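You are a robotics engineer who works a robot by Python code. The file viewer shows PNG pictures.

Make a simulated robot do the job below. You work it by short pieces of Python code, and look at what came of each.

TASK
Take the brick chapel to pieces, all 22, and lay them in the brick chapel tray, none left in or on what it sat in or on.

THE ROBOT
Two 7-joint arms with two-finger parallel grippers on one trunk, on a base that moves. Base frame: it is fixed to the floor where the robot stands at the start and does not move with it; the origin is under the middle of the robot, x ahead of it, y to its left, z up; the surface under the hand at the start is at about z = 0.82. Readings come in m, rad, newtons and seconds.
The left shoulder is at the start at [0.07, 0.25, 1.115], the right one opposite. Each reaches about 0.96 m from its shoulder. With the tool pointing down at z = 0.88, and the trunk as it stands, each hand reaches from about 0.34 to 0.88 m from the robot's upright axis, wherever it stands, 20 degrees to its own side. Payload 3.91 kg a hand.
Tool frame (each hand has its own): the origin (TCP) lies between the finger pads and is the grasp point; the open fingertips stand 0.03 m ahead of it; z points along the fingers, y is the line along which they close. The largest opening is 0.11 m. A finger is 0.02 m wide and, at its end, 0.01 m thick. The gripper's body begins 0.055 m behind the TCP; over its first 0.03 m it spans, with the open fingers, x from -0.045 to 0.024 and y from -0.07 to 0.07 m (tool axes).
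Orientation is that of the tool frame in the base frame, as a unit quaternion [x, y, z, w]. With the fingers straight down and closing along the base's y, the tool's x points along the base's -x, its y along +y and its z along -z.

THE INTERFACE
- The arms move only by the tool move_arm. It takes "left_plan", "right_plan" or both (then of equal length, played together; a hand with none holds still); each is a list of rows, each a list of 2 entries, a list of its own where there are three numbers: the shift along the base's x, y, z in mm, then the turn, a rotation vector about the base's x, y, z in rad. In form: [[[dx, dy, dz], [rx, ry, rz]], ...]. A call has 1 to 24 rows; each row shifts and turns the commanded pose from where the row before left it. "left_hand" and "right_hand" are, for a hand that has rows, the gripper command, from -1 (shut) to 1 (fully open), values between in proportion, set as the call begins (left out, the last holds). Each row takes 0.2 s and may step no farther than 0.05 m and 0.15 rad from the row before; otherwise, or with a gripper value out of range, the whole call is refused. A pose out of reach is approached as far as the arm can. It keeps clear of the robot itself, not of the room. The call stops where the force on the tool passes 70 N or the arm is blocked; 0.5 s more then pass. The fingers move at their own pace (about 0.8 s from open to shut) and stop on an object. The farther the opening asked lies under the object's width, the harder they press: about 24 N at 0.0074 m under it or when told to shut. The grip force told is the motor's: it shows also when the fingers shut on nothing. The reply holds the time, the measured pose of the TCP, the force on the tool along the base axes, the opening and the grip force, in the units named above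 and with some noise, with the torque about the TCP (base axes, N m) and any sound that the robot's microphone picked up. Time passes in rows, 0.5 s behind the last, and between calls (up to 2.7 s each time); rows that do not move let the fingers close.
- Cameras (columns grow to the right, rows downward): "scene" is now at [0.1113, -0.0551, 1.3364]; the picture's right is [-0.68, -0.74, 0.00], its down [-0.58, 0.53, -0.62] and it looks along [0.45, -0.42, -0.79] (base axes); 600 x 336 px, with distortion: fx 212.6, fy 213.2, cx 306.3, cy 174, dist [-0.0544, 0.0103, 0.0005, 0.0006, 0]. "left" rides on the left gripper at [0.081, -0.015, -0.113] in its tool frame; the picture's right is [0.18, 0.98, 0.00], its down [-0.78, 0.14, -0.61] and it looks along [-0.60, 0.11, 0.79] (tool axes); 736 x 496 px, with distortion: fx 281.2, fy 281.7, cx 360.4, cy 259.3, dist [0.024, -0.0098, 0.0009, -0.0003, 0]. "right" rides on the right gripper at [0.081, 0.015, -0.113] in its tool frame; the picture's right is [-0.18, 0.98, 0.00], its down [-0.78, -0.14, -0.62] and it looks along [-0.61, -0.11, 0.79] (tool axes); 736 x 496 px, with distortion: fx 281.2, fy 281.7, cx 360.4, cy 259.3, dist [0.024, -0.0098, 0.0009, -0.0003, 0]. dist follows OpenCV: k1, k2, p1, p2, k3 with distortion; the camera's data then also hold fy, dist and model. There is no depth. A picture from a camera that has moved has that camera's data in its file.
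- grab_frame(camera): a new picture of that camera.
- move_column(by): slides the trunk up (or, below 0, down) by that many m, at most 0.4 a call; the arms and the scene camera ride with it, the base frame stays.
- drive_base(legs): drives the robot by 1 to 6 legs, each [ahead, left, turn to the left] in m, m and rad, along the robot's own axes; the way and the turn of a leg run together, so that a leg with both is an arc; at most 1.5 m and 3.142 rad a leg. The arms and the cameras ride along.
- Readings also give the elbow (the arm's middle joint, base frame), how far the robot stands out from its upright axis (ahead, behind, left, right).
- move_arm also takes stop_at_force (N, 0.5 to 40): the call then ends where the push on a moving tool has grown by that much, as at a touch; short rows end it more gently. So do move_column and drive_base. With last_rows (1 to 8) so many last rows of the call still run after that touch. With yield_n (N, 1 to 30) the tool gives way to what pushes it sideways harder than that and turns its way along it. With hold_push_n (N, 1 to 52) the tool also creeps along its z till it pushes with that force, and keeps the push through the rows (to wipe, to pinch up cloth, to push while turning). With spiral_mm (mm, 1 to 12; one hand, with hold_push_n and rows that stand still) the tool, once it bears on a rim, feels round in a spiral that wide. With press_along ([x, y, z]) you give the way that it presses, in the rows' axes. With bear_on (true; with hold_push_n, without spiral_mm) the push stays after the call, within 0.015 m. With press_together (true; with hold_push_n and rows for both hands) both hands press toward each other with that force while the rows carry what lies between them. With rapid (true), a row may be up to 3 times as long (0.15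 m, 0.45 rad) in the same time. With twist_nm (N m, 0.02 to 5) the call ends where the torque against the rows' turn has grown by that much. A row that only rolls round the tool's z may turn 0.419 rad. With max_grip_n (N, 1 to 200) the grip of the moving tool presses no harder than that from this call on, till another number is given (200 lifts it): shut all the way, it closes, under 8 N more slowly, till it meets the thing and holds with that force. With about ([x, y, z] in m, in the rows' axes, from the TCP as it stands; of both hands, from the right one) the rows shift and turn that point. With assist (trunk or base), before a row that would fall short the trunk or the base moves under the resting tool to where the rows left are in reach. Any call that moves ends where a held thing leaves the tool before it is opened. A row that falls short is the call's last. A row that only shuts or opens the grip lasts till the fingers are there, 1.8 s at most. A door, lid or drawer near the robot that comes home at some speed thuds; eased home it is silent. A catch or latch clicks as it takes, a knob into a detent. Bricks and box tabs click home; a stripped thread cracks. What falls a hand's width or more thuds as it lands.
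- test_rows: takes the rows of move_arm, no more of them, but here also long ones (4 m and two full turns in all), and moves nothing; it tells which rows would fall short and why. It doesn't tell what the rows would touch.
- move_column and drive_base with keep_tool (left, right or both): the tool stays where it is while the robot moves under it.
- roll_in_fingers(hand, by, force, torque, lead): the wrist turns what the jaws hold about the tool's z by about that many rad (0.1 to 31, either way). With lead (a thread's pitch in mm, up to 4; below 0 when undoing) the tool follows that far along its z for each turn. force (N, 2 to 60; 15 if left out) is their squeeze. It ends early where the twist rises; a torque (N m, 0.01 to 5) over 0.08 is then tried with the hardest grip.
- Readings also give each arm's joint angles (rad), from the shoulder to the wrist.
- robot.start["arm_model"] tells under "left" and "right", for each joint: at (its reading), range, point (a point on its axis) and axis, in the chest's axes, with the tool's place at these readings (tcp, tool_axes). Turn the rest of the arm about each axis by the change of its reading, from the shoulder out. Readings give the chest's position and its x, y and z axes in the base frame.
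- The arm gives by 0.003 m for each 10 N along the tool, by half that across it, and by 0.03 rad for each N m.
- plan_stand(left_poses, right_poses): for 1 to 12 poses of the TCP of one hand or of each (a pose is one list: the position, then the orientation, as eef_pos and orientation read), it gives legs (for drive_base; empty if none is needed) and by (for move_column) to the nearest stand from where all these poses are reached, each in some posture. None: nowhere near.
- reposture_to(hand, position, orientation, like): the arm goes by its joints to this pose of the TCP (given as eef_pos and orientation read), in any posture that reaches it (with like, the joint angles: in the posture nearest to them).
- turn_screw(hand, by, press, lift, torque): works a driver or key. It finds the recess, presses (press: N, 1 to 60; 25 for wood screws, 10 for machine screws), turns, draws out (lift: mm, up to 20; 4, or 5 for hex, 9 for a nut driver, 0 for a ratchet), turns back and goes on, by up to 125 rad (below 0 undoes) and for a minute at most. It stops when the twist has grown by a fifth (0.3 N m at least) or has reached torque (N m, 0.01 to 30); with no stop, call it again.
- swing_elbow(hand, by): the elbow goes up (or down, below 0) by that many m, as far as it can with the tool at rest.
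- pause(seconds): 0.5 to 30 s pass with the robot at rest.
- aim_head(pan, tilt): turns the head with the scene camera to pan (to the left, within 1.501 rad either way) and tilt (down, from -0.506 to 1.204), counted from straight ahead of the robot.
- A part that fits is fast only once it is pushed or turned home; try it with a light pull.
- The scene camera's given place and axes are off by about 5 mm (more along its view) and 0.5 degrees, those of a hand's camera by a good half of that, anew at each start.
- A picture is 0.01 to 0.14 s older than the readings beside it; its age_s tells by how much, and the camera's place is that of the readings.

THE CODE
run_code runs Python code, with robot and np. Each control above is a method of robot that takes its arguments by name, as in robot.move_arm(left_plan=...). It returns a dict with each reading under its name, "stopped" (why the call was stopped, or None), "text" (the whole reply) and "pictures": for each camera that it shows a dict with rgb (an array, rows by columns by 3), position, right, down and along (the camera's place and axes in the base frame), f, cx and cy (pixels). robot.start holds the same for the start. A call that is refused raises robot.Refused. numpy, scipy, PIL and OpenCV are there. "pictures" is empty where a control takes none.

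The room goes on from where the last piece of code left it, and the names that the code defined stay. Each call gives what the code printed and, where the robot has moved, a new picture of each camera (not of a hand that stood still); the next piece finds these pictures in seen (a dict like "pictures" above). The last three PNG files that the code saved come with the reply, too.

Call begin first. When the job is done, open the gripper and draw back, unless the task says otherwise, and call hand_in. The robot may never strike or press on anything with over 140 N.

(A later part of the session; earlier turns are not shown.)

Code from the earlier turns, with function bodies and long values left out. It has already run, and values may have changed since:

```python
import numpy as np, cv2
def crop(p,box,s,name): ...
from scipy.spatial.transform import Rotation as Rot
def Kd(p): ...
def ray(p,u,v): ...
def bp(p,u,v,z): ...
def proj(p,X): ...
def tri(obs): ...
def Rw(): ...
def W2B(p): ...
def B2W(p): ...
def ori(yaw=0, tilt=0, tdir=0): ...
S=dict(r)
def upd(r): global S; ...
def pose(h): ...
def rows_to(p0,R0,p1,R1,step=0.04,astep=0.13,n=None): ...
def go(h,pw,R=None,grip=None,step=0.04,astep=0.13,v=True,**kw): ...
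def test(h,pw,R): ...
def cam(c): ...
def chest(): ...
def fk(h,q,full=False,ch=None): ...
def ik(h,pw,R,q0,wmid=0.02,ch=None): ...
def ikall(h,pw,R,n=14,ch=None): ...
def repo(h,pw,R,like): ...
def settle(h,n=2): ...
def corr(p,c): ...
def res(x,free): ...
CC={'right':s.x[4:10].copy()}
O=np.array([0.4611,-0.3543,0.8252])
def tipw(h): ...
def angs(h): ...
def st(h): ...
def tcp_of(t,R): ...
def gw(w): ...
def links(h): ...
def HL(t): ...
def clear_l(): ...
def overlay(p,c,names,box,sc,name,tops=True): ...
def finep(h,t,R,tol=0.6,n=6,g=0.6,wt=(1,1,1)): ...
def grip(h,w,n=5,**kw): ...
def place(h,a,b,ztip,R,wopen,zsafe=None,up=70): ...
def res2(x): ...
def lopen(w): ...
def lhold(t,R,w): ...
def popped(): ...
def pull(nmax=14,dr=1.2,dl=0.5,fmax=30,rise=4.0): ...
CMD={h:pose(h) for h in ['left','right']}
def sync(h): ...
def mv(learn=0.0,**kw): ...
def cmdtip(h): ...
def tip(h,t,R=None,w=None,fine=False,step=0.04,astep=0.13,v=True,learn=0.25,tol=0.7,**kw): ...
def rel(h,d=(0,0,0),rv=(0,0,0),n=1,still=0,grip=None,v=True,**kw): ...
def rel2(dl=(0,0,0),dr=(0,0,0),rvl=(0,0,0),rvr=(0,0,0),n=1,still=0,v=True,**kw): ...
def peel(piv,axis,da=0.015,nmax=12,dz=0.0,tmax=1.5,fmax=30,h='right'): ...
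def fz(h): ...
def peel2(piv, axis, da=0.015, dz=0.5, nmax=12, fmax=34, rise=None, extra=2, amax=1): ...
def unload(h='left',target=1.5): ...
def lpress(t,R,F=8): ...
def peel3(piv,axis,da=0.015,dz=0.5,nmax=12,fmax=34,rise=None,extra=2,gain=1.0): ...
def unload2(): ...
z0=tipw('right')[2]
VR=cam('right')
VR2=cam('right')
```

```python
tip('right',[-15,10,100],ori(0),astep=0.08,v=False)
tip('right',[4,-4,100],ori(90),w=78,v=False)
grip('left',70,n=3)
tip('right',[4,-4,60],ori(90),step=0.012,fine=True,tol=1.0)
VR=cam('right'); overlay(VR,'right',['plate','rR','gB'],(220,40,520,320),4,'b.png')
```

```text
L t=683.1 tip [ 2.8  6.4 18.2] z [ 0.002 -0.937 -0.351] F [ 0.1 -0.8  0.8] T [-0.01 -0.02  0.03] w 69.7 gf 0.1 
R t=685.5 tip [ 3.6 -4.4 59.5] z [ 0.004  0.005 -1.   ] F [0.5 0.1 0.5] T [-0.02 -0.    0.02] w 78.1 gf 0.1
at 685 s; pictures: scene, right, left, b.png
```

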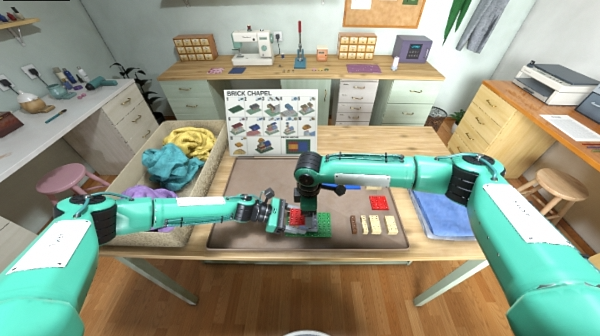

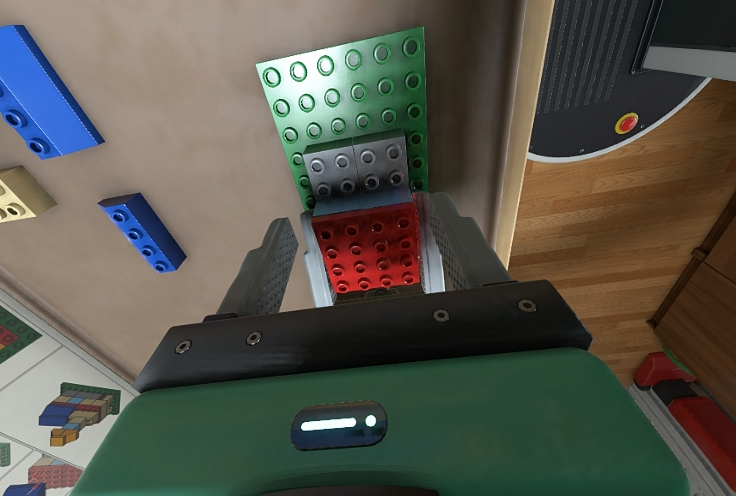

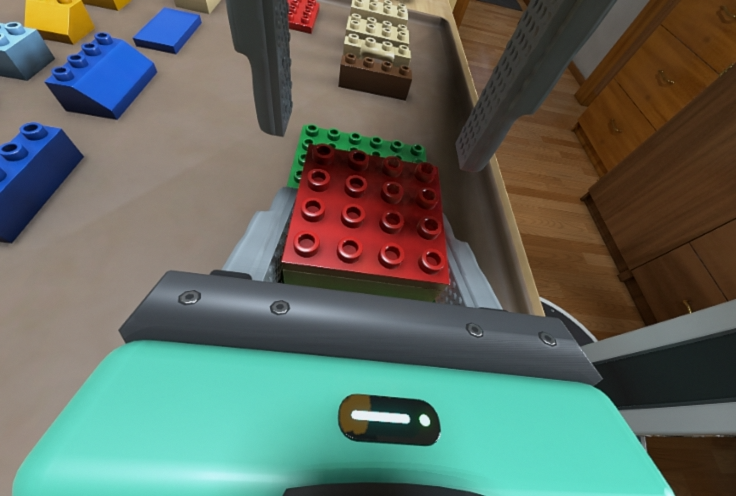

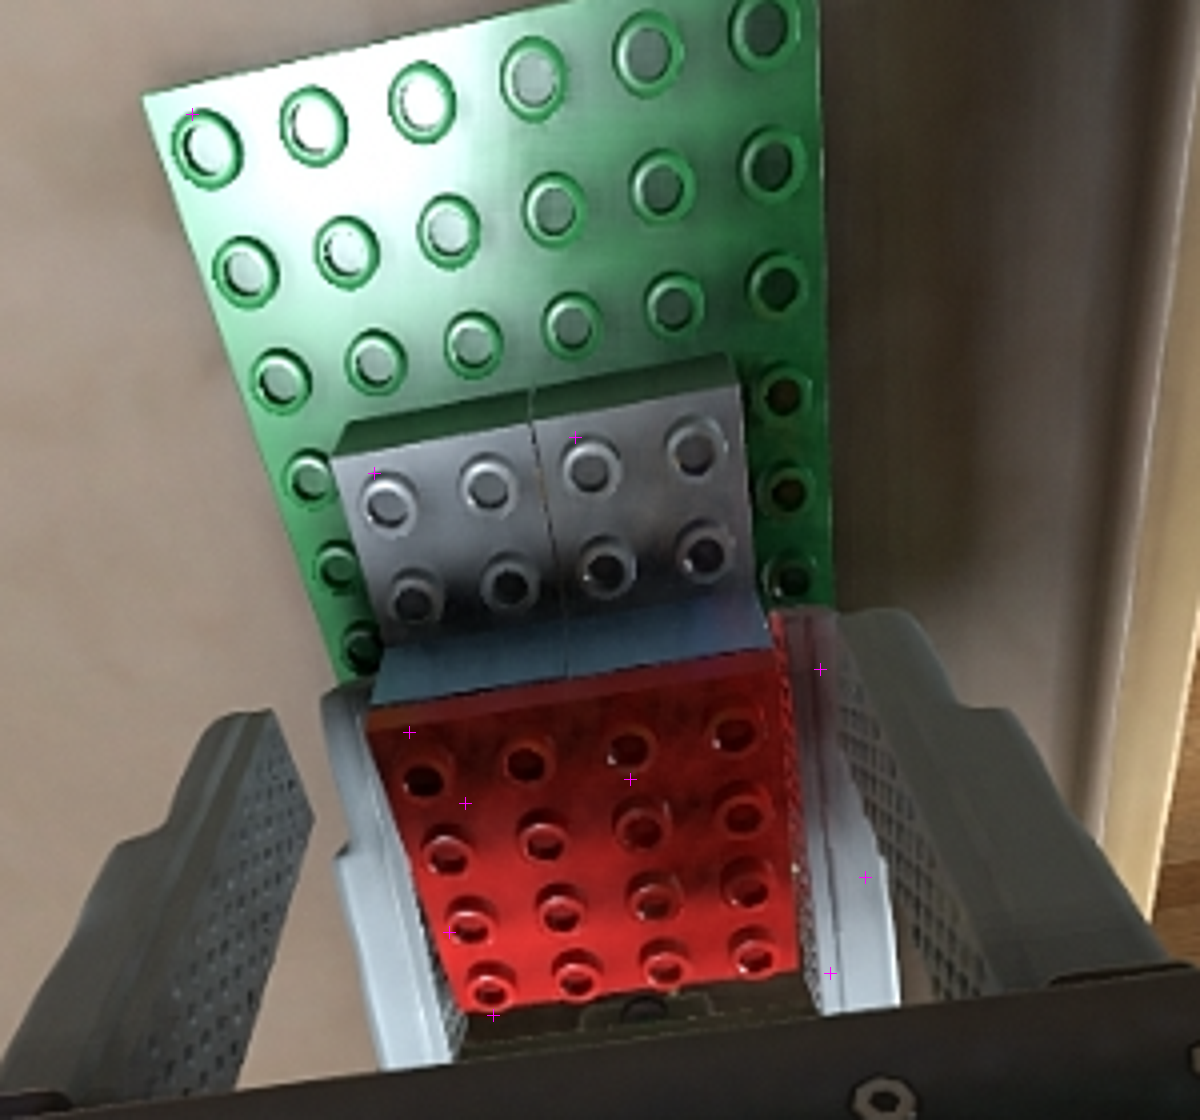

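```python
def pw(p,c,uv,box,sc,z): return np.round(B2W(bp(corr(p,CC[c]),box[0]+uv[0]/sc-.5,box[1]+uv[1]/sc-.5,O[2]+z/1000))*1000,1)
for uv in [(368,732),(773,667),(797,972),(462,1015)]: print(pw(VR,'right',uv,(220,40),4,51.5))
sync('left'); rel('left',(1.5,0,-2.5),still=1)
tip('right',[4.5,-4.5,45.9],ori(90),step=0.004,fine=True,tol=0.7)
for i in range(5):
    z=tipw('right')[2]
    if 45.5<z<46.4: break
    rel('right',(0,0,0.5*(45.9-z)),still=2)
grip('right',0,n=4)
peel3([4.5,62,44.8],(-1,0,0),da=0.003,dz=1.3,nmax=10,fmax=28,extra=8,rise=7,gain=1.1)
crop(cam('left'),(220,0,520,300),3,'a.png')
crop(cam('right'),(260,100,480,320),5,'c.png')
```

```text
[38.3 -1.3 51.5]
[-24.9  -1.9  51.5]
[-25.9  62.3  51.5]
[37.9 62.6 51.5]
L t=685.9 tip [ 4.6  6.4 17.8] z [ 0.002 -0.938 -0.347] F [-1.5  2.2  5.8] T [-0.07 -0.02 -0.01] w 69.6 gf 0.1 
R t=688.7 tip [ 4.3 -4.9 46.3] z [-0.001 -0.004 -1.   ] F [ 1.2 -0.  -0.2] T [ 0.06 -0.02  0.02] w 78.1 gf 0.0 
R t=689.9 tip [ 4.6 -4.7 45.7] z [-0.002 -0.003 -1.   ] F [-2.1 -0.1 -0.4] T [0.01 0.   0.03] w 62.9 gf 23.6 
R t=690.4 tip [ 4.6 -4.8 45.7] z [-0.002 -0.003 -1.   ] F [ 1.   1.6 -2.5] T [0.02 0.09 0.1 ] w 62.9 gf 24.2 
      left tip [ 5.3  5.9 17.2] Fz 8.1
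R t=690.9 tip [ 5.1 -5.  45.8] z [-0.004 -0.005 -1.   ] F [-1.3 -1.1 -7.6] T [-0.04 -0.01  0.1 ] w 62.9 gf 24.2 
      left tip [ 5.8  5.6 17.1] Fz 10.3
R t=691.4 tip [ 5.  -4.8 47.3] z [-0.003 -0.01  -1.   ] F [  1.3  -1.5 -11.6] T [-0.12 -0.05  0.02] w 62.9 gf 23.6 
      left tip [ 5.1  4.5 16.4] Fz 14.7
R t=691.9 tip [ 5.  -4.6 47.7] z [-0.004 -0.017 -1.   ] F [  2.1  -1.5 -14.6] T [-0.05  0.01  0.  ] w 62.9 gf 24.4 
      left tip [ 5.1  4.7 16.5] Fz 18.2
R t=692.6 tip [ 5.8 -3.9 48.8] z [-0.002 -0.019 -1.   ] F [  2.2  -2.1 -18.8] T [-0.19 -0.04  0.01] w 63.1 gf 24.1 
      left tip [ 5.   4.6 16.3] Fz 23.6
R t=693.2 tip [ 5.2 -5.9 49.8] z [-0.003 -0.023 -1.   ] F [  2.9   0.7 -18.5] T [-0.11 -0.04 -0.01] w 63.1 gf 23.8 
      left tip [ 5.6  5.7 16.8] Fz 27.7
R t=694.4 tip [ 7.6 -3.6 58.7] z [-0.    -0.023 -1.   ] F [0.2 0.2 0.5] T [-0.05 -0.04 -0.02] w 0.3 gf 18.7 ['heard: pop', 'stopped in row 2 (right hand): the held thing left the tool; the commanded pose is now the measured one']
      left tip [ 6.5  5.3 16.8] Fz 3.7
at 694 s; pictures: scene, right, left, a.png, c.png
```

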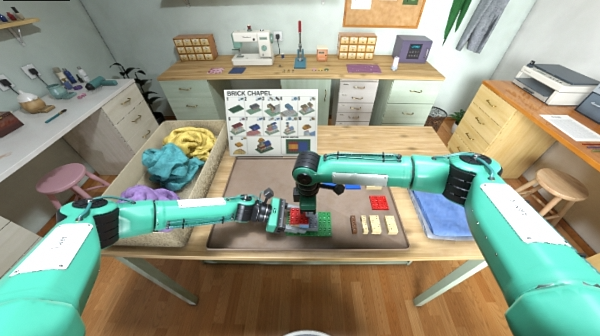

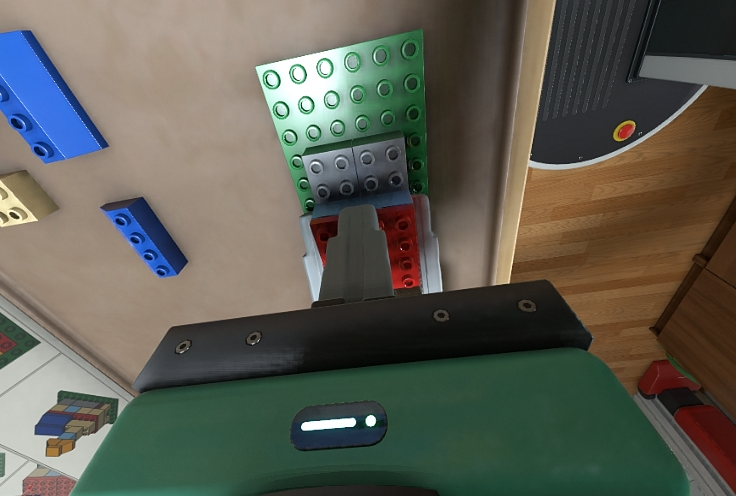

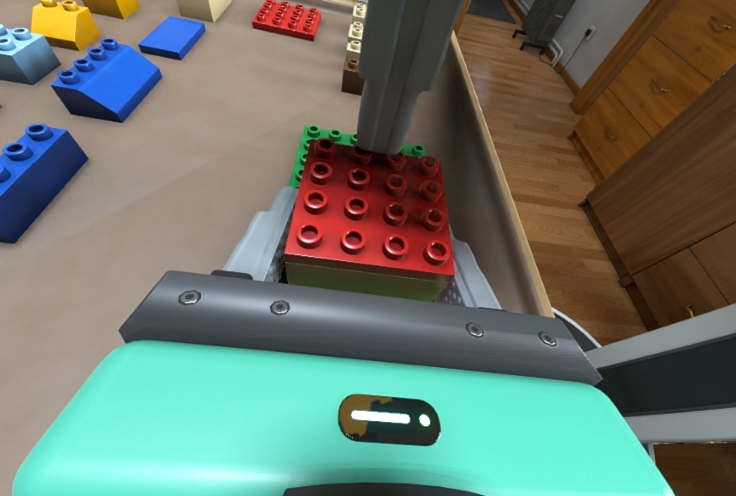

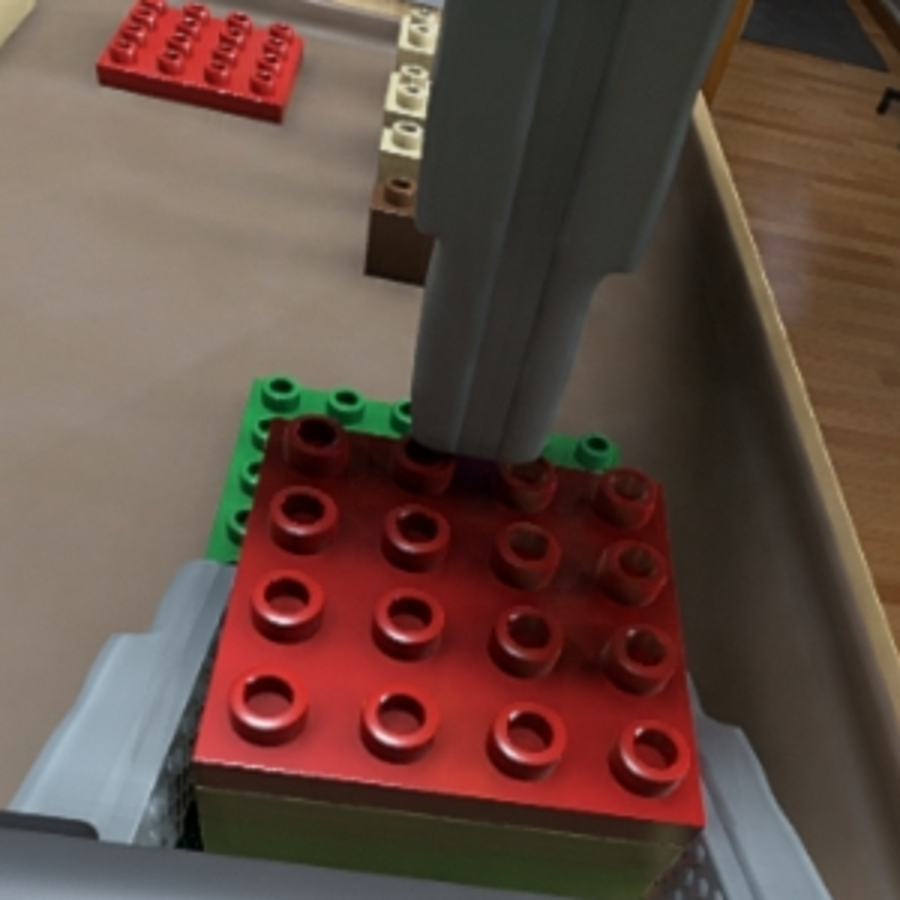

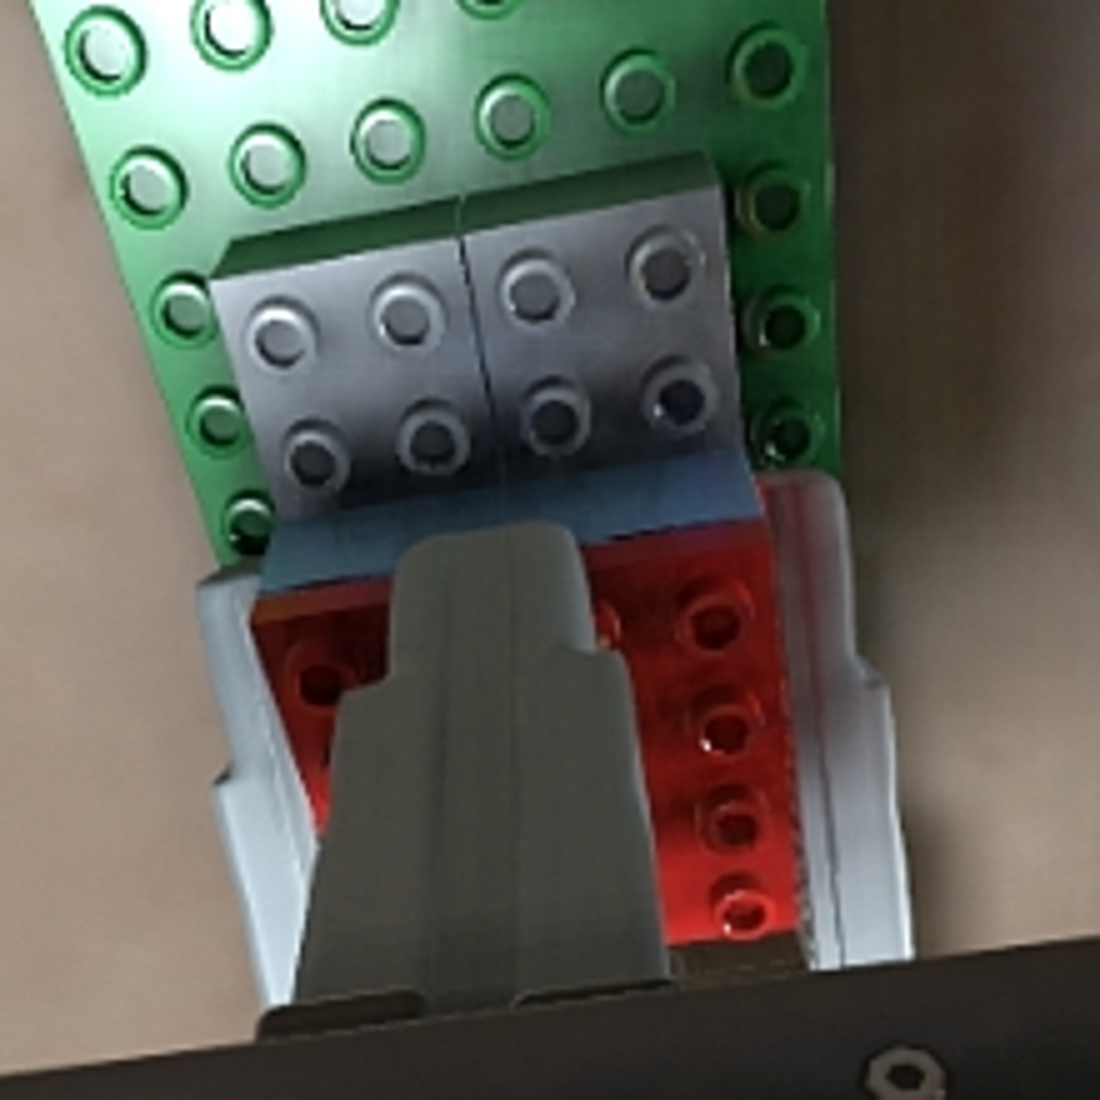

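```python
sync('left'); sync('right')
rel('right',(0,0,25),n=3,grip=gw(80),still=1)
rel('left',(0,0,8),n=3,grip=gw(72),max_grip_n=200)
tip('left',[5.5,51,25],HL(68),step=0.008,fine=True,tol=1.0)
tip('right',[5,-10,105],ori(90),v=False)
tip('right',[5,-10,105],ori(0),v=False)
tip('right',[5,30,85],ori(0),step=0.015,fine=True,tol=1.2)
VR=cam('right'); overlay(VR,'right',['plate','rR','gB'],(220,40,520,320),4,'b.png')
```

```text
R t=695.3 tip [ 4.7 -5.1 83.8] z [-0.    -0.023 -1.   ] F [-0.4 -0.5 -0.4] T [ 0.04  0.01 -0.01] w 80.0 gf 0.0 
L t=696.2 tip [ 7.6  6.4 23.8] z [-0.002 -0.945 -0.328] F [0.1 0.  0.1] T [-0.03  0.01  0.01] w 71.8 gf 0.1 
L t=699.2 tip [ 5.3 51.8 25.2] z [ 0.002 -0.927 -0.374] F [-0.  -0.3 -1.1] T [-0.02 -0.   -0.02] w 71.8 gf 0.0 
R t=705.4 tip [ 4.9 29.2 85.4] z [ 0.  0. -1.] F [-0.6 -0.5 -0.4] T [-0.02  0.01  0.01] w 80.0 gf 0.1
at 705 s; pictures: scene, right, left, b.png
```

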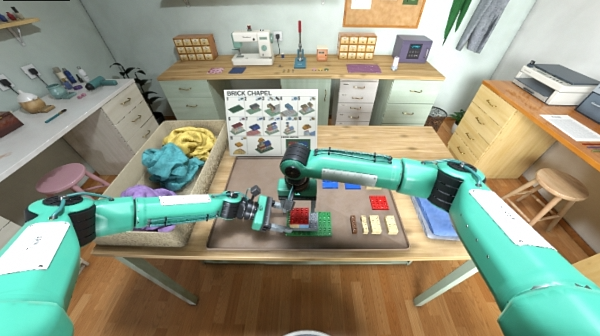

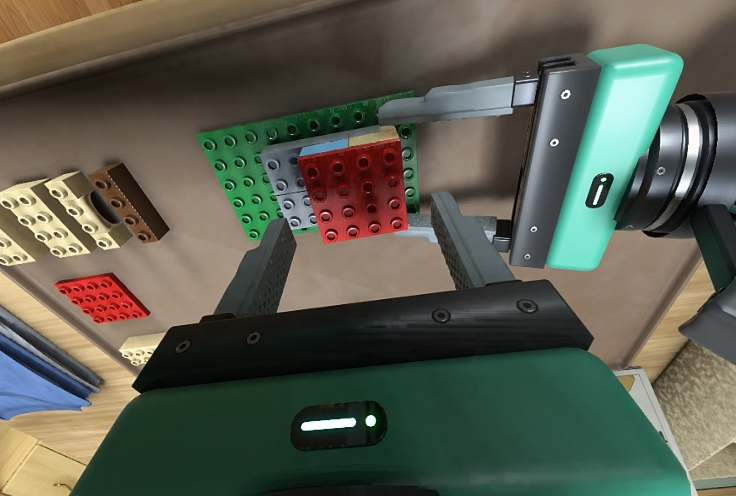

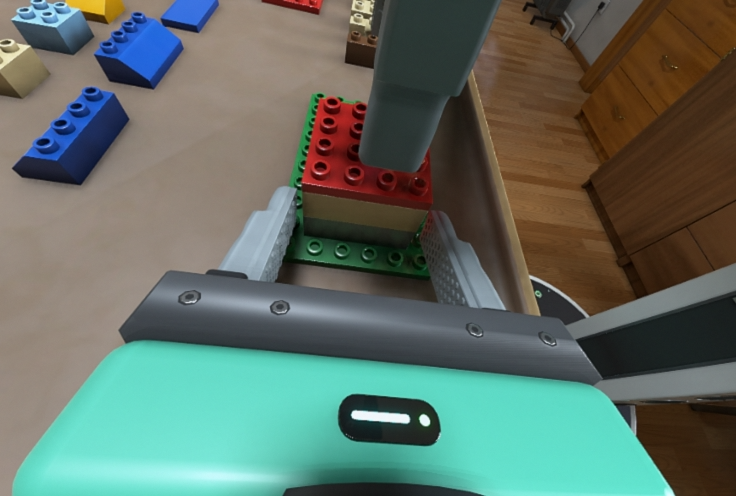

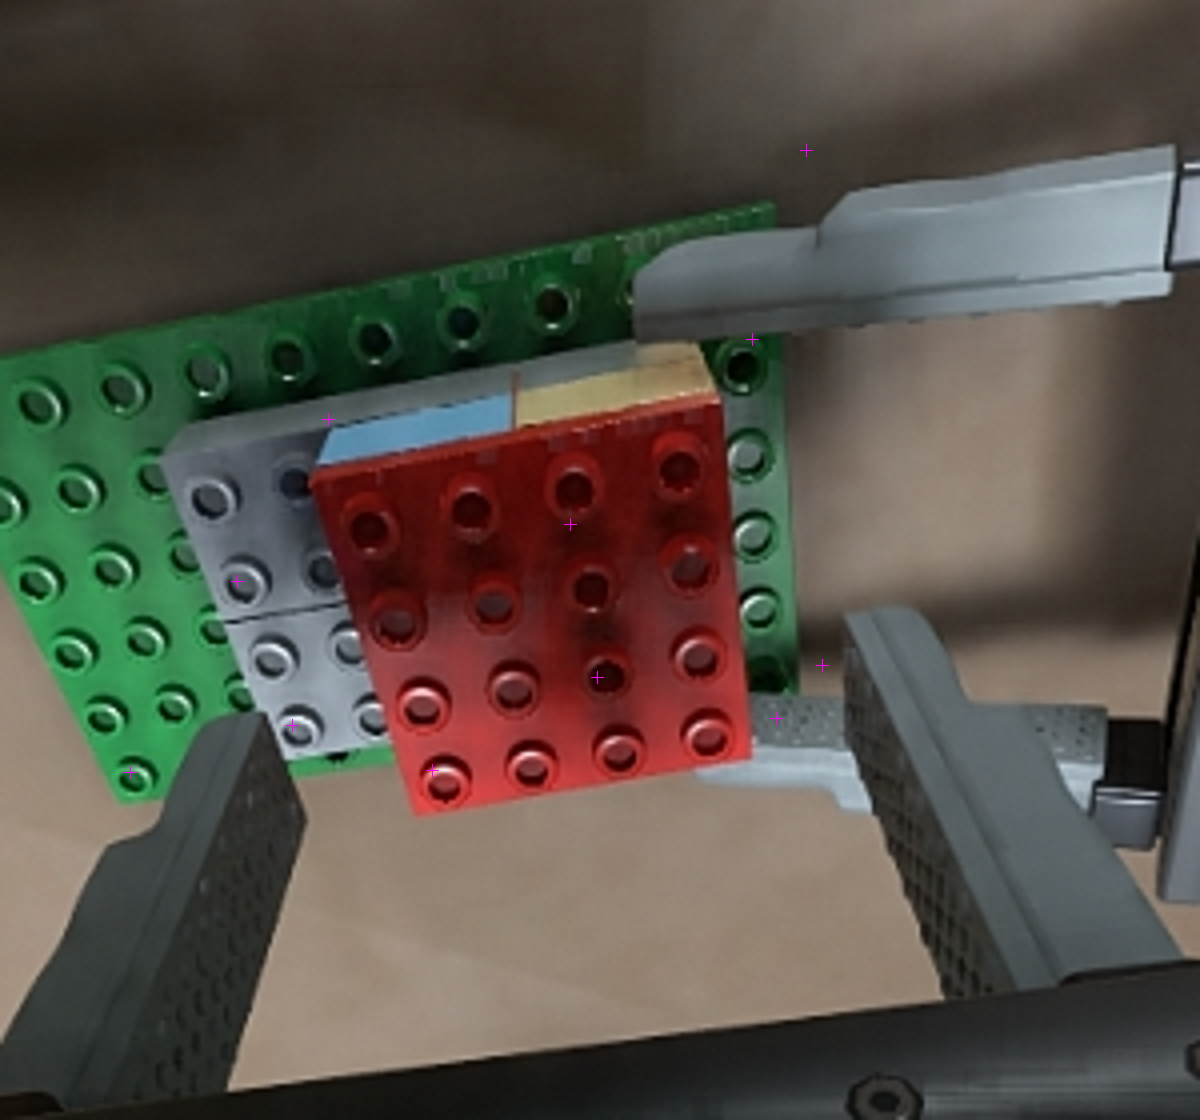

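```python
c=np.array([pw(VR,'right',uv,(220,40),4,51.7) for uv in [(312,483),(721,402),(751,757),(414,815)]]); print(c,c.mean(0))
A0_,B0_=c.mean(0)[0]-1.2,c.mean(0)[1]-32; print(A0_,B0_)
tip('left',[A0_,B0_+52.5,24],HL(68),step=0.004,fine=True,tol=0.8)
grip('left',70,n=2,v=False)
lpress([A0_,B0_+52.5,16],HL(68),12)
tip('right',[A0_,B0_+32,58],ori(0),step=0.01,fine=True,tol=1.0)
tip('right',[A0_,B0_+32,38],ori(0),step=0.006)
tip('right',[A0_,B0_+32,33],ori(0),step=0.002,stop_at_force=3)
grip('right',0,n=4); st('left')
crop(cam('right'),(240,80,520,320),4,'c.png')
```

```text
[[-23.4  -5.4  51.7]
 [-24.4  58.7  51.7]
 [ 39.1  58.8  51.7]
 [ 40.9  -5.8  51.7]] [ 8.05  26.575 51.7  ]
6.8500000000000005 -5.425000000000001
L t=710.4 tip [ 7.8 48.3 22.6] z [ 0.001 -0.925 -0.379] F [-0.4  0.2 -0.3] T [ 0.02  0.   -0.01] w 71.8 gf 0.1 
L t=712.9 tip [ 6.7 47.5 20.2] z [ 0.002 -0.927 -0.376] F [-1.1 -0.6 -0.6] T [-0.01 -0.   -0.01] w 70.0 gf 0.2 ["stopped in row 6 (left hand): the force on the tool changed by as much as was asked; the commanded pose now lies on the row's line, as far along as the tool got"]
L t=714.8 tip [ 7.4 47.1 19.5] z [-0.001 -0.93  -0.368] F [ 0.2 -0.1 11.9] T [-0.29  0.06  0.  ] w 70.0 gf 0.1 
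R t=718.7 tip [ 7.1 25.9 58.4] z [ 0.  0. -1.] F [-0.4 -0.4 -0.1] T [0.01 0.03 0.06] w 80.0 gf 0.1 
R t=719.9 tip [ 6.3 26.8 38.3] z [ 0.    -0.002 -1.   ] F [-0.1  0.5 -0.8] T [-0.01 -0.    0.01] w 80.0 gf 0.1 
R t=720.9 tip [ 6.  26.6 33.5] z [ 0.  0. -1.] F [0.2 0.8 0. ] T [-0.03  0.03  0.01] w 80.0 gf 0.0 
R t=722.1 tip [ 6.4 26.6 33.7] z [ 0.  0. -1.] F [ 1.2  1.5 -0.3] T [-0.08 -0.12  0.02] w 62.9 gf 23.6 
L t=722.1 tip [ 7.5 47.1 19.5] z [-0.001 -0.93  -0.368] F [-0.   0.1 12.3] T [-0.29  0.07  0.  ] w 70.0 gf 0.0
at 722 s; pictures: scene, right, left, c.png
```

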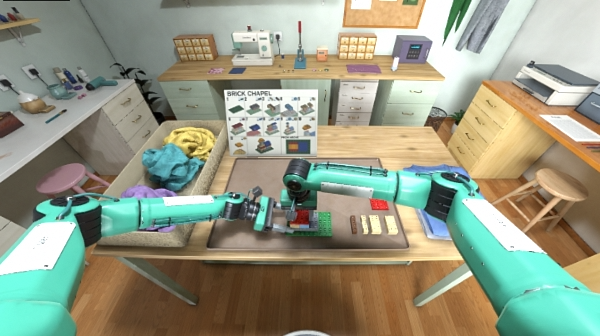

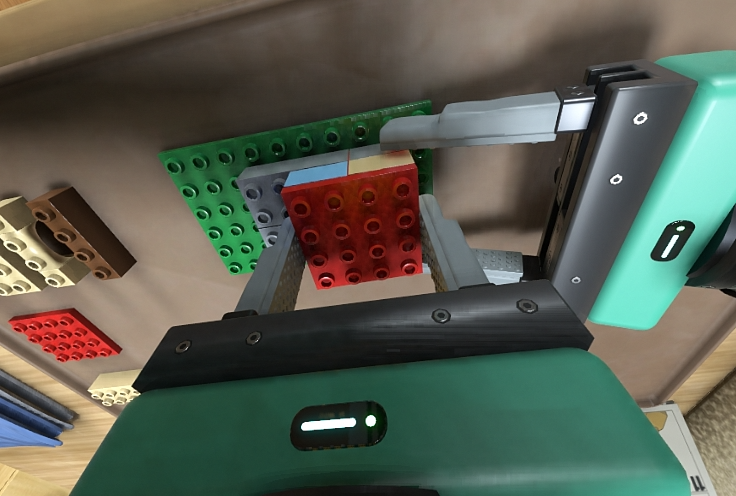

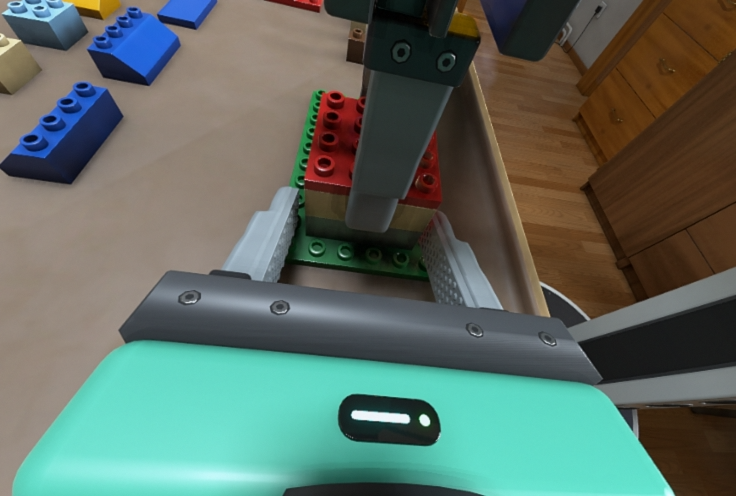

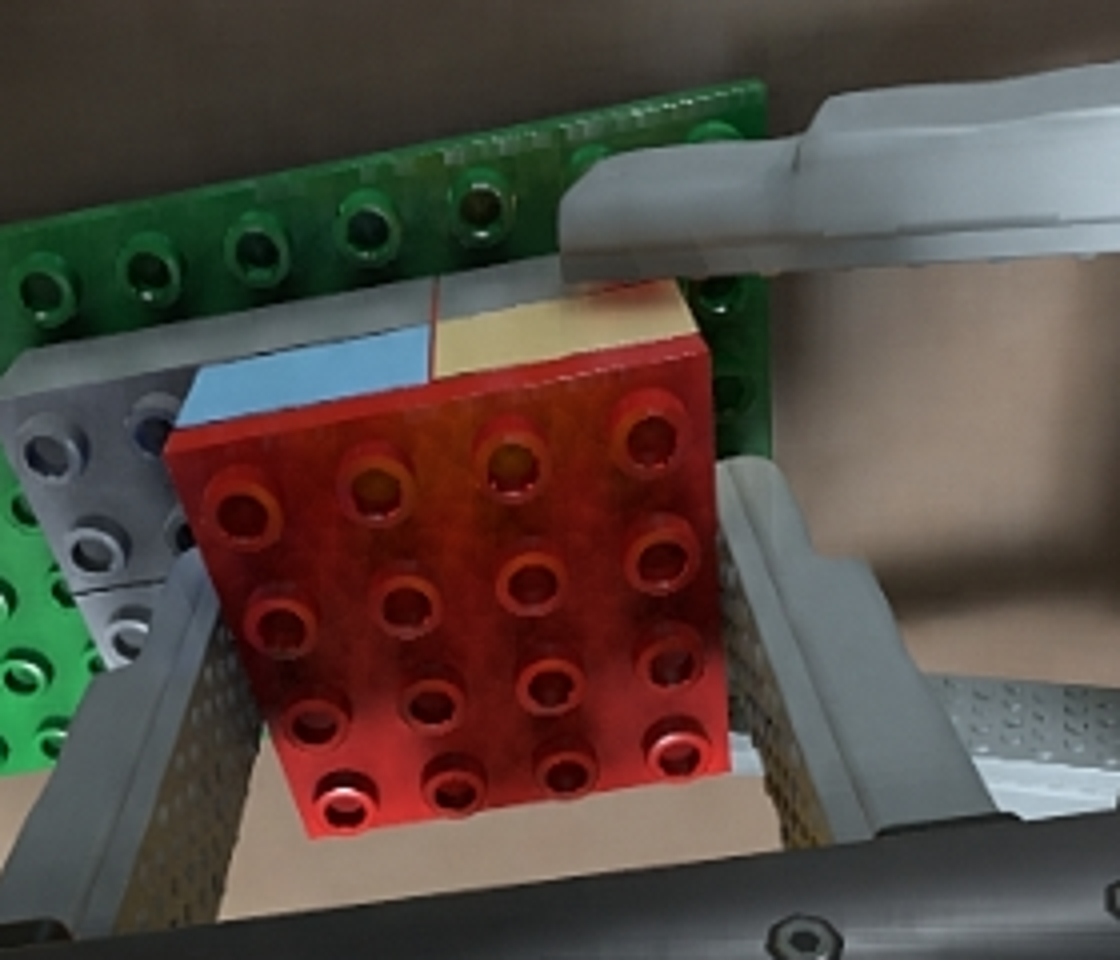

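```python
def mom(h,piv):
    f=Rw().inv().apply(S[h+'_contact_force']); t=Rw().inv().apply(S[h+'_wrist_torque'])
    return t+np.cross(B2W(pose(h)[0])-np.array(piv)/1000,f)
def peel4(piv,axis,da,dd,nmax,P,mmax=2.4,fmax=30,wmax=None):
    for i in range(nmax):
        rv=np.array(axis,float)*da
        tcp=B2W(CMD['right'][0])*1000; r_=tcp-np.array(piv)
        d=Rot.from_rotvec(rv).apply(r_)-r_+np.array(dd)
        dl=float(np.clip(-0.22*(P-fz('left')),-2,1.5))
        rel2((0,0,dl),d,rvr=rv,still=1,v=False); st('right'); M=mom('right',piv)
        print('      M',np.round(M,2),'left tip',np.round(tipw('left'),1),'F',np.round(Rw().inv().apply(S['left_contact_force']),1))
        if np.linalg.norm(M)>mmax or np.linalg.norm(S['right_contact_force'])>fmax or S['stopped'] or (wmax and S['right_grip_width']*1000>wmax): break
rel('left',(0,0,-3),still=1)
PIV=[A0_,B0_,25.6]
peel4(PIV,(1,0,0),0.012,(0,-0.25,0.25),9,28,wmax=65.5)
crop(cam('right'),(240,80,520,320),4,'c.png')
crop(cam('left'),(220,40,520,300),3,'a.png')
```

```text
L t=722.6 tip [ 7.6 47.1 19.4] z [-0.005 -0.932 -0.362] F [-0.5  0.2 18.5] T [-0.46  0.06 -0.06] w 70.0 gf 0.0 
R t=723.1 tip [ 6.3 26.5 33.7] z [ 0.  0. -1.] F [-0.4  1.8  0.3] T [-0.32 -0.12 -0.04] w 62.9 gf 23.8 
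      M [-0.38 -0.14 -0.03] left tip [ 7.8 46.7 19.4] F [ 1.2  0.9 22.3]
R t=723.7 tip [ 6.2 26.4 33.7] z [-0.001  0.008 -1.   ] F [ 2.5  3.8 -2.7] T [-0.43 -0.02 -0.03] w 63.2 gf 24.2 
      M [-0.65  0.07 -0.11] left tip [ 7.4 45.5 18.7] F [ 0.7 -1.1 24.9]
R t=724.2 tip [ 7.2 26.6 32.8] z [-0.    0.02 -1.  ] F [ 2.   2.9 -3.9] T [-0.45 -0.11  0.01] w 63.2 gf 24.3 
      M [-0.68 -0.04 -0.05] left tip [ 7.5 45.6 18.7] F [-0.1 -0.4 23.7]
R t=724.8 tip [ 7.2 26.4 32.8] z [ 0.003  0.028 -1.   ] F [ 3.3  2.9 -4.1] T [-0.48 -0.07  0.02] w 63.2 gf 23.6 
      M [-0.71  0.06 -0.08] left tip [ 7.7 45.2 18.7] F [-0.2 -1.4 26.2]
R t=725.3 tip [ 6.3 25.6 33.9] z [ 0.006  0.039 -0.999] F [ 2.7  6.6 -6.7] T [-0.57 -0.16 -0.07] w 63.2 gf 23.7 
      M [-1.02 -0.06 -0.16] left tip [ 7.8 46.8 20.7] F [-0.6 -0.8 27.9]
R t=725.8 tip [ 4.6 24.7 34.3] z [ 0.004  0.055 -0.998] F [ 2.9  8.6 -7.4] T [-0.63 -0.27  0.01] w 63.2 gf 23.6 ['heard: pop']
      M [-1.17 -0.17 -0.09] left tip [ 7.8 46.8 20.7] F [ 0.7 -0.5 29.2]
R t=726.5 tip [ 4.5 24.6 34.6] z [ 0.003  0.065 -0.998] F [ 4.2  8.  -8.7] T [-0.64 -0.3  -0.03] w 63.2 gf 23.5 
      M [-1.2  -0.16 -0.17] left tip [ 7.9 46.8 20.7] F [ 0.2 -0.8 28. ]
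R t=727.1 tip [ 5.8 26.  33.1] z [ 0.003  0.077 -0.997] F [ 1.5  8.8 -8.7] T [-0.57 -0.28  0.2 ] w 63.2 gf 23.9 
      M [-1.16 -0.24  0.15] left tip [ 7.9 46.7 20.7] F [-0.3 -0.7 28.3]
R t=727.6 tip [ 5.8 25.9 33.5] z [ 0.005  0.093 -0.996] F [ 5.2  9.  -8.9] T [-0.44 -0.11  0.18] w 63.2 gf 23.6 
      M [-1.03  0.08  0.02] left tip [ 7.9 46.8 20.7] F [-0.5 -0.5 29.9]
at 728 s; pictures: scene, right, c.png, a.png
```

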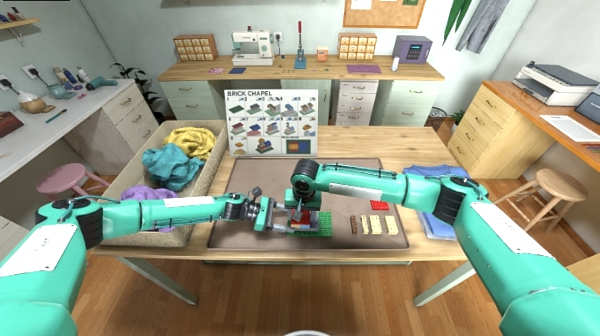

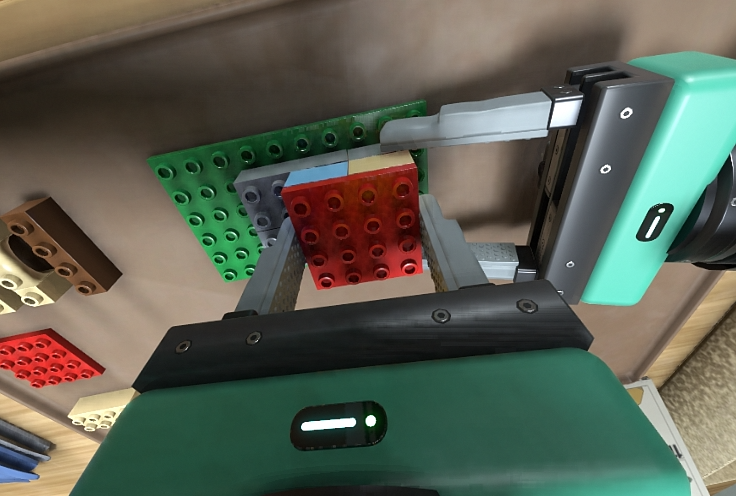

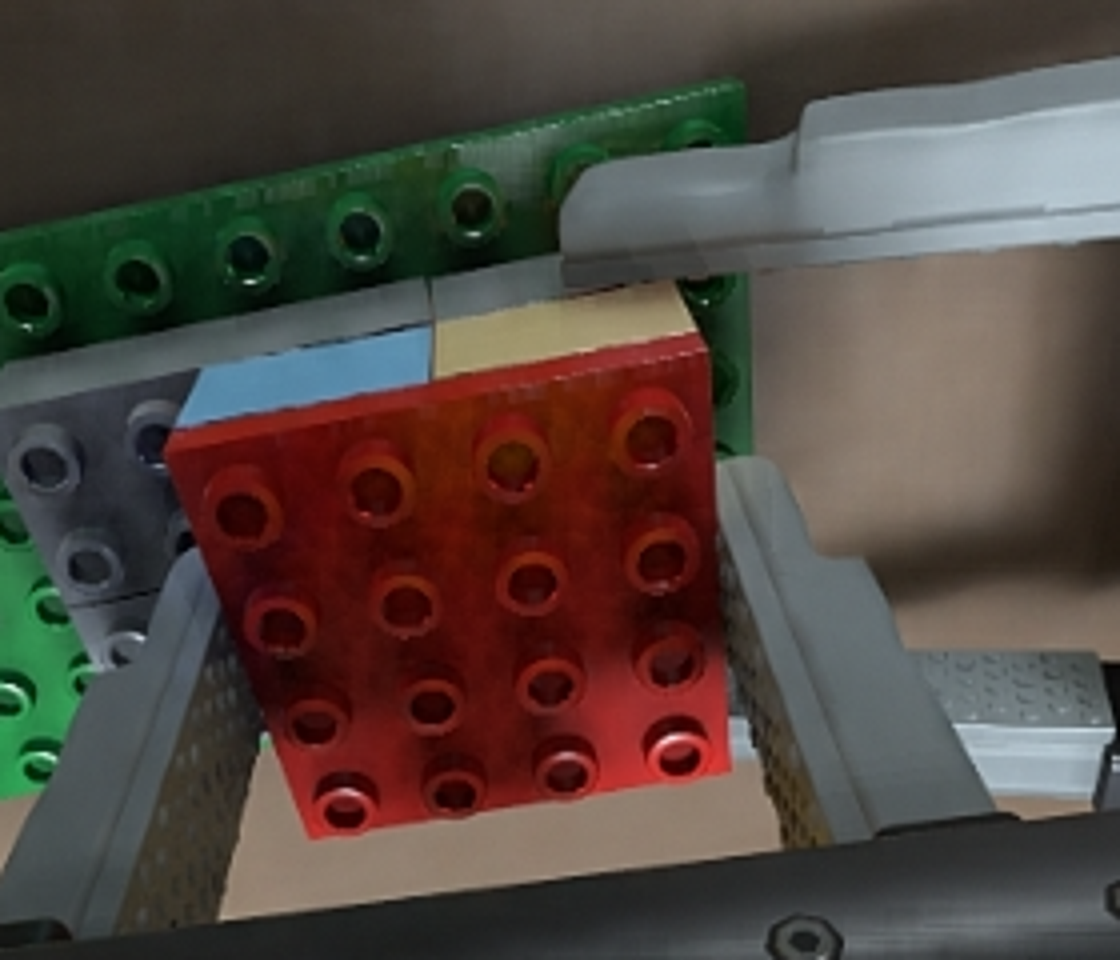

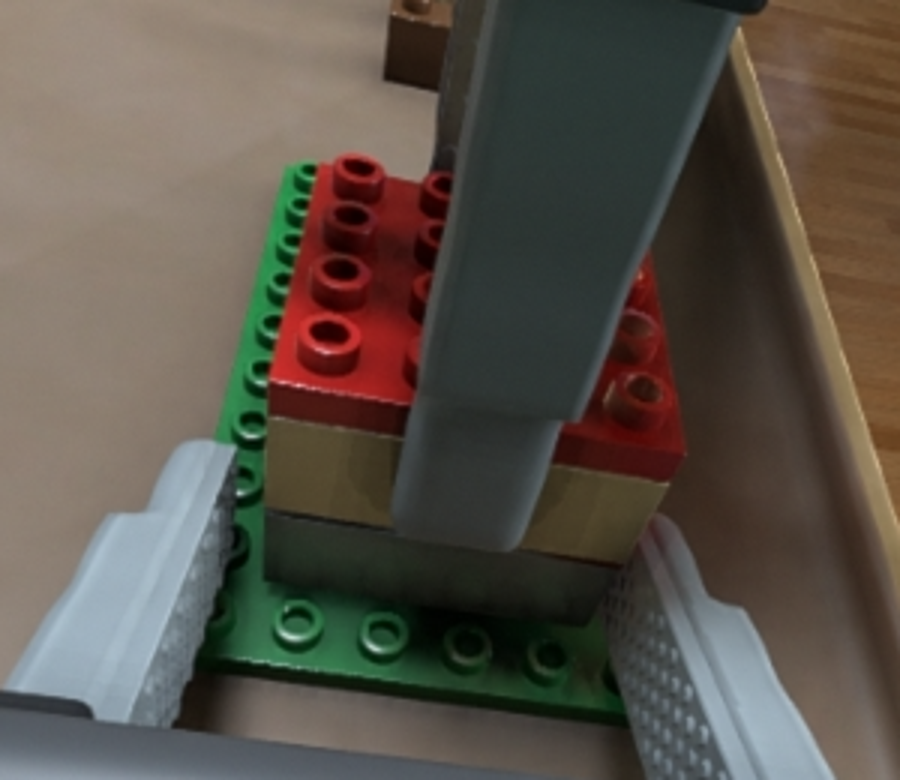

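```python
peel4(PIV,(1,0,0),0.014,(0,0.1,0.3),6,24,wmax=65.5)
crop(cam('right'),(240,80,520,320),4,'c.png')
crop(cam('left'),(220,40,520,300),3,'a.png')
```

```text
R t=728.1 tip [ 5.5 25.6 35.6] z [ 0.004  0.107 -0.994] F [  2.    8.3 -10. ] T [-0.27 -0.16  0.18] w 63.2 gf 23.3 
      M [-0.88 -0.1   0.11] left tip [ 8.9 47.4 20.2] F [ 1.4  0.8 22.9]
R t=728.6 tip [ 5.3 24.5 35.6] z [-0.001  0.114 -0.993] F [ -0.2   7.5 -11.3] T [-0.51 -0.3   0.03] w 63.2 gf 23.6 
      M [-1.1  -0.32  0.02] left tip [ 8.7 46.8 20.2] F [ 1.4  0.6 23.5]
R t=729.3 tip [ 5.3 24.5 36.2] z [ 0.001  0.131 -0.991] F [  1.5   4.6 -12.4] T [-0.43 -0.07  0.17] w 63.2 gf 23.3 
      M [-0.93 -0.02  0.12] left tip [ 8.7 47.  18.5] F [ 0.3 -0.1 24.3]
R t=730.1 tip [ 5.8 25.5 39. ] z [ 0.002  0.173 -0.985] F [  0.4   3.9 -11.6] T [ 0.33 -0.09  0.16] w 63.2 gf 24.0 
      M [-0.14 -0.08  0.14] left tip [ 8.8 46.9 18.6] F [ 0.4 -0.8 24. ]
R t=730.7 tip [ 5.2 23.5 39. ] z [ 0.001  0.187 -0.982] F [  0.6   3.6 -11.1] T [ 0.27 -0.04  0.  ] w 63.2 gf 24.2 
      M [-0.15 -0.03 -0.02] left tip [ 8.8 46.9 18.5] F [ 0.7 -0.1 22.8]
R t=731.4 tip [ 5.5 22.7 45.1] z [ 0.     0.194 -0.981] F [-0.2  1.4  0.9] T [ 0.06 -0.03 -0.02] w 63.2 gf 23.5 
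      M [ 0.01 -0.04 -0.02] left tip [ 8.8 46.9 18.5] F [ 2.5  0.5 22.5]
at 731 s; pictures: scene, right, c.png, a.png
```

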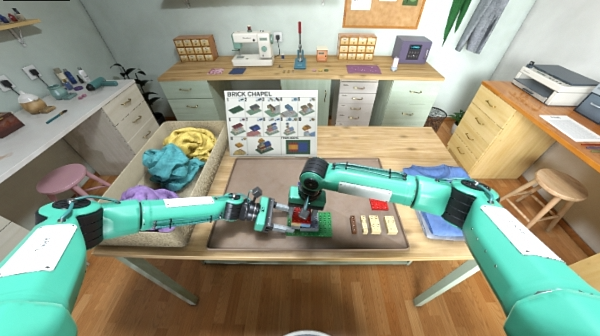

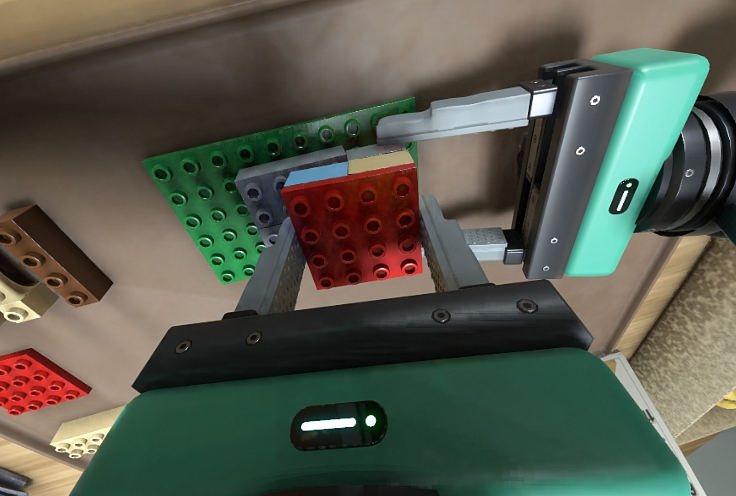

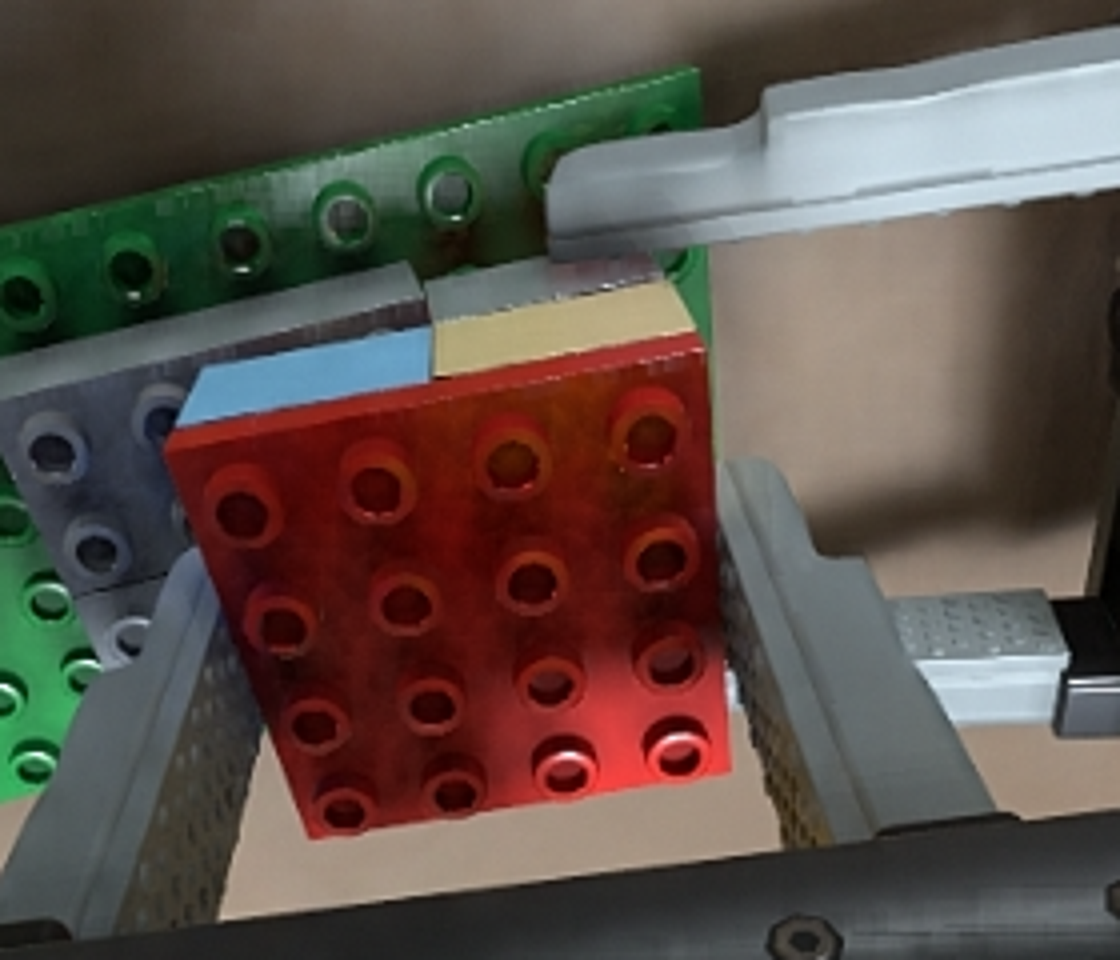

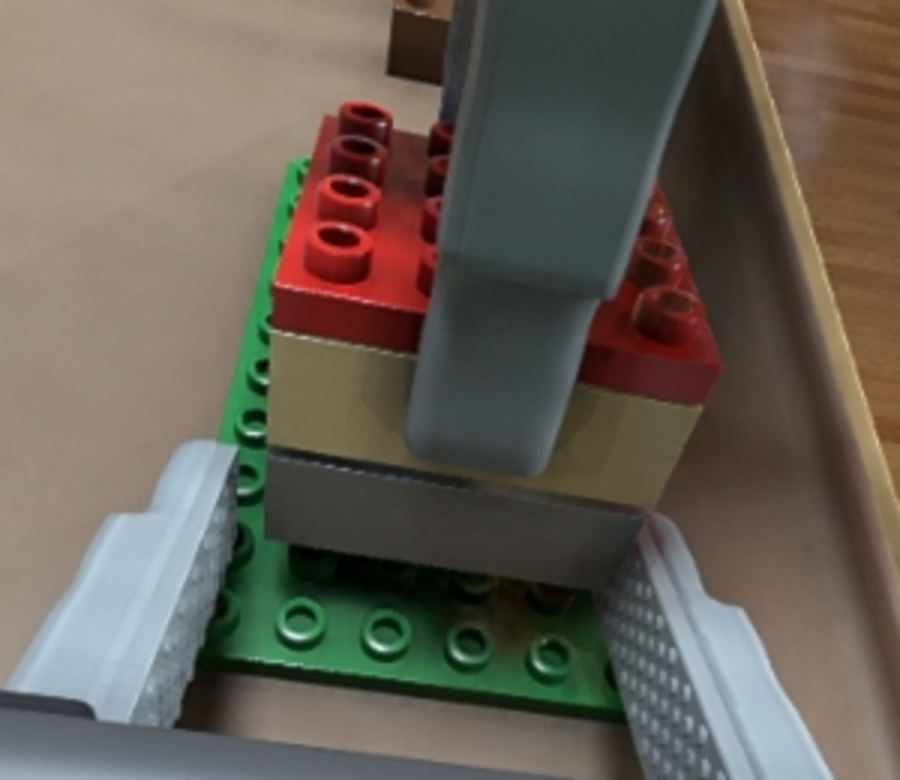

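```python
unload('left',0); sync('left')
rel('left',(-2,1,4),n=2,grip=gw(76),v=False)
tip('left',[5.8,50,23],HL(60),step=0.004,astep=0.04,fine=True,tol=1.0)
crop(cam('right'),(240,80,520,320),4,'b.png')
grip('left',0,n=5); st('right')
crop(cam('right'),(240,80,520,320),4,'c.png')
```

```text
L t=734.5 tip [ 5.8 48.  21. ] z [ 0.005 -0.926 -0.378] F [-0.5 -0.4  0.1] T [ 0.   -0.02 -0.01] w 70.1 gf 0.1 
L t=738.5 tip [ 5.8 50.4 23.2] z [ 0.001 -0.864 -0.504] F [1.  0.2 0. ] T [0.02 0.02 0.  ] w 76.0 gf 0.0 
L t=739.9 tip [ 5.7 50.4 23. ] z [-0.001 -0.867 -0.498] F [-0.2 -1.5 -0.2] T [ 0.01 -0.04  0.02] w 63.1 gf 24.2 
R t=739.9 tip [ 6.6 21.3 42.2] z [-0.002  0.192 -0.981] F [-0.3  2.   0.2] T [0.1  0.03 0.01] w 63.2 gf 23.3
at 740 s; pictures: scene, left, b.png, c.png
```

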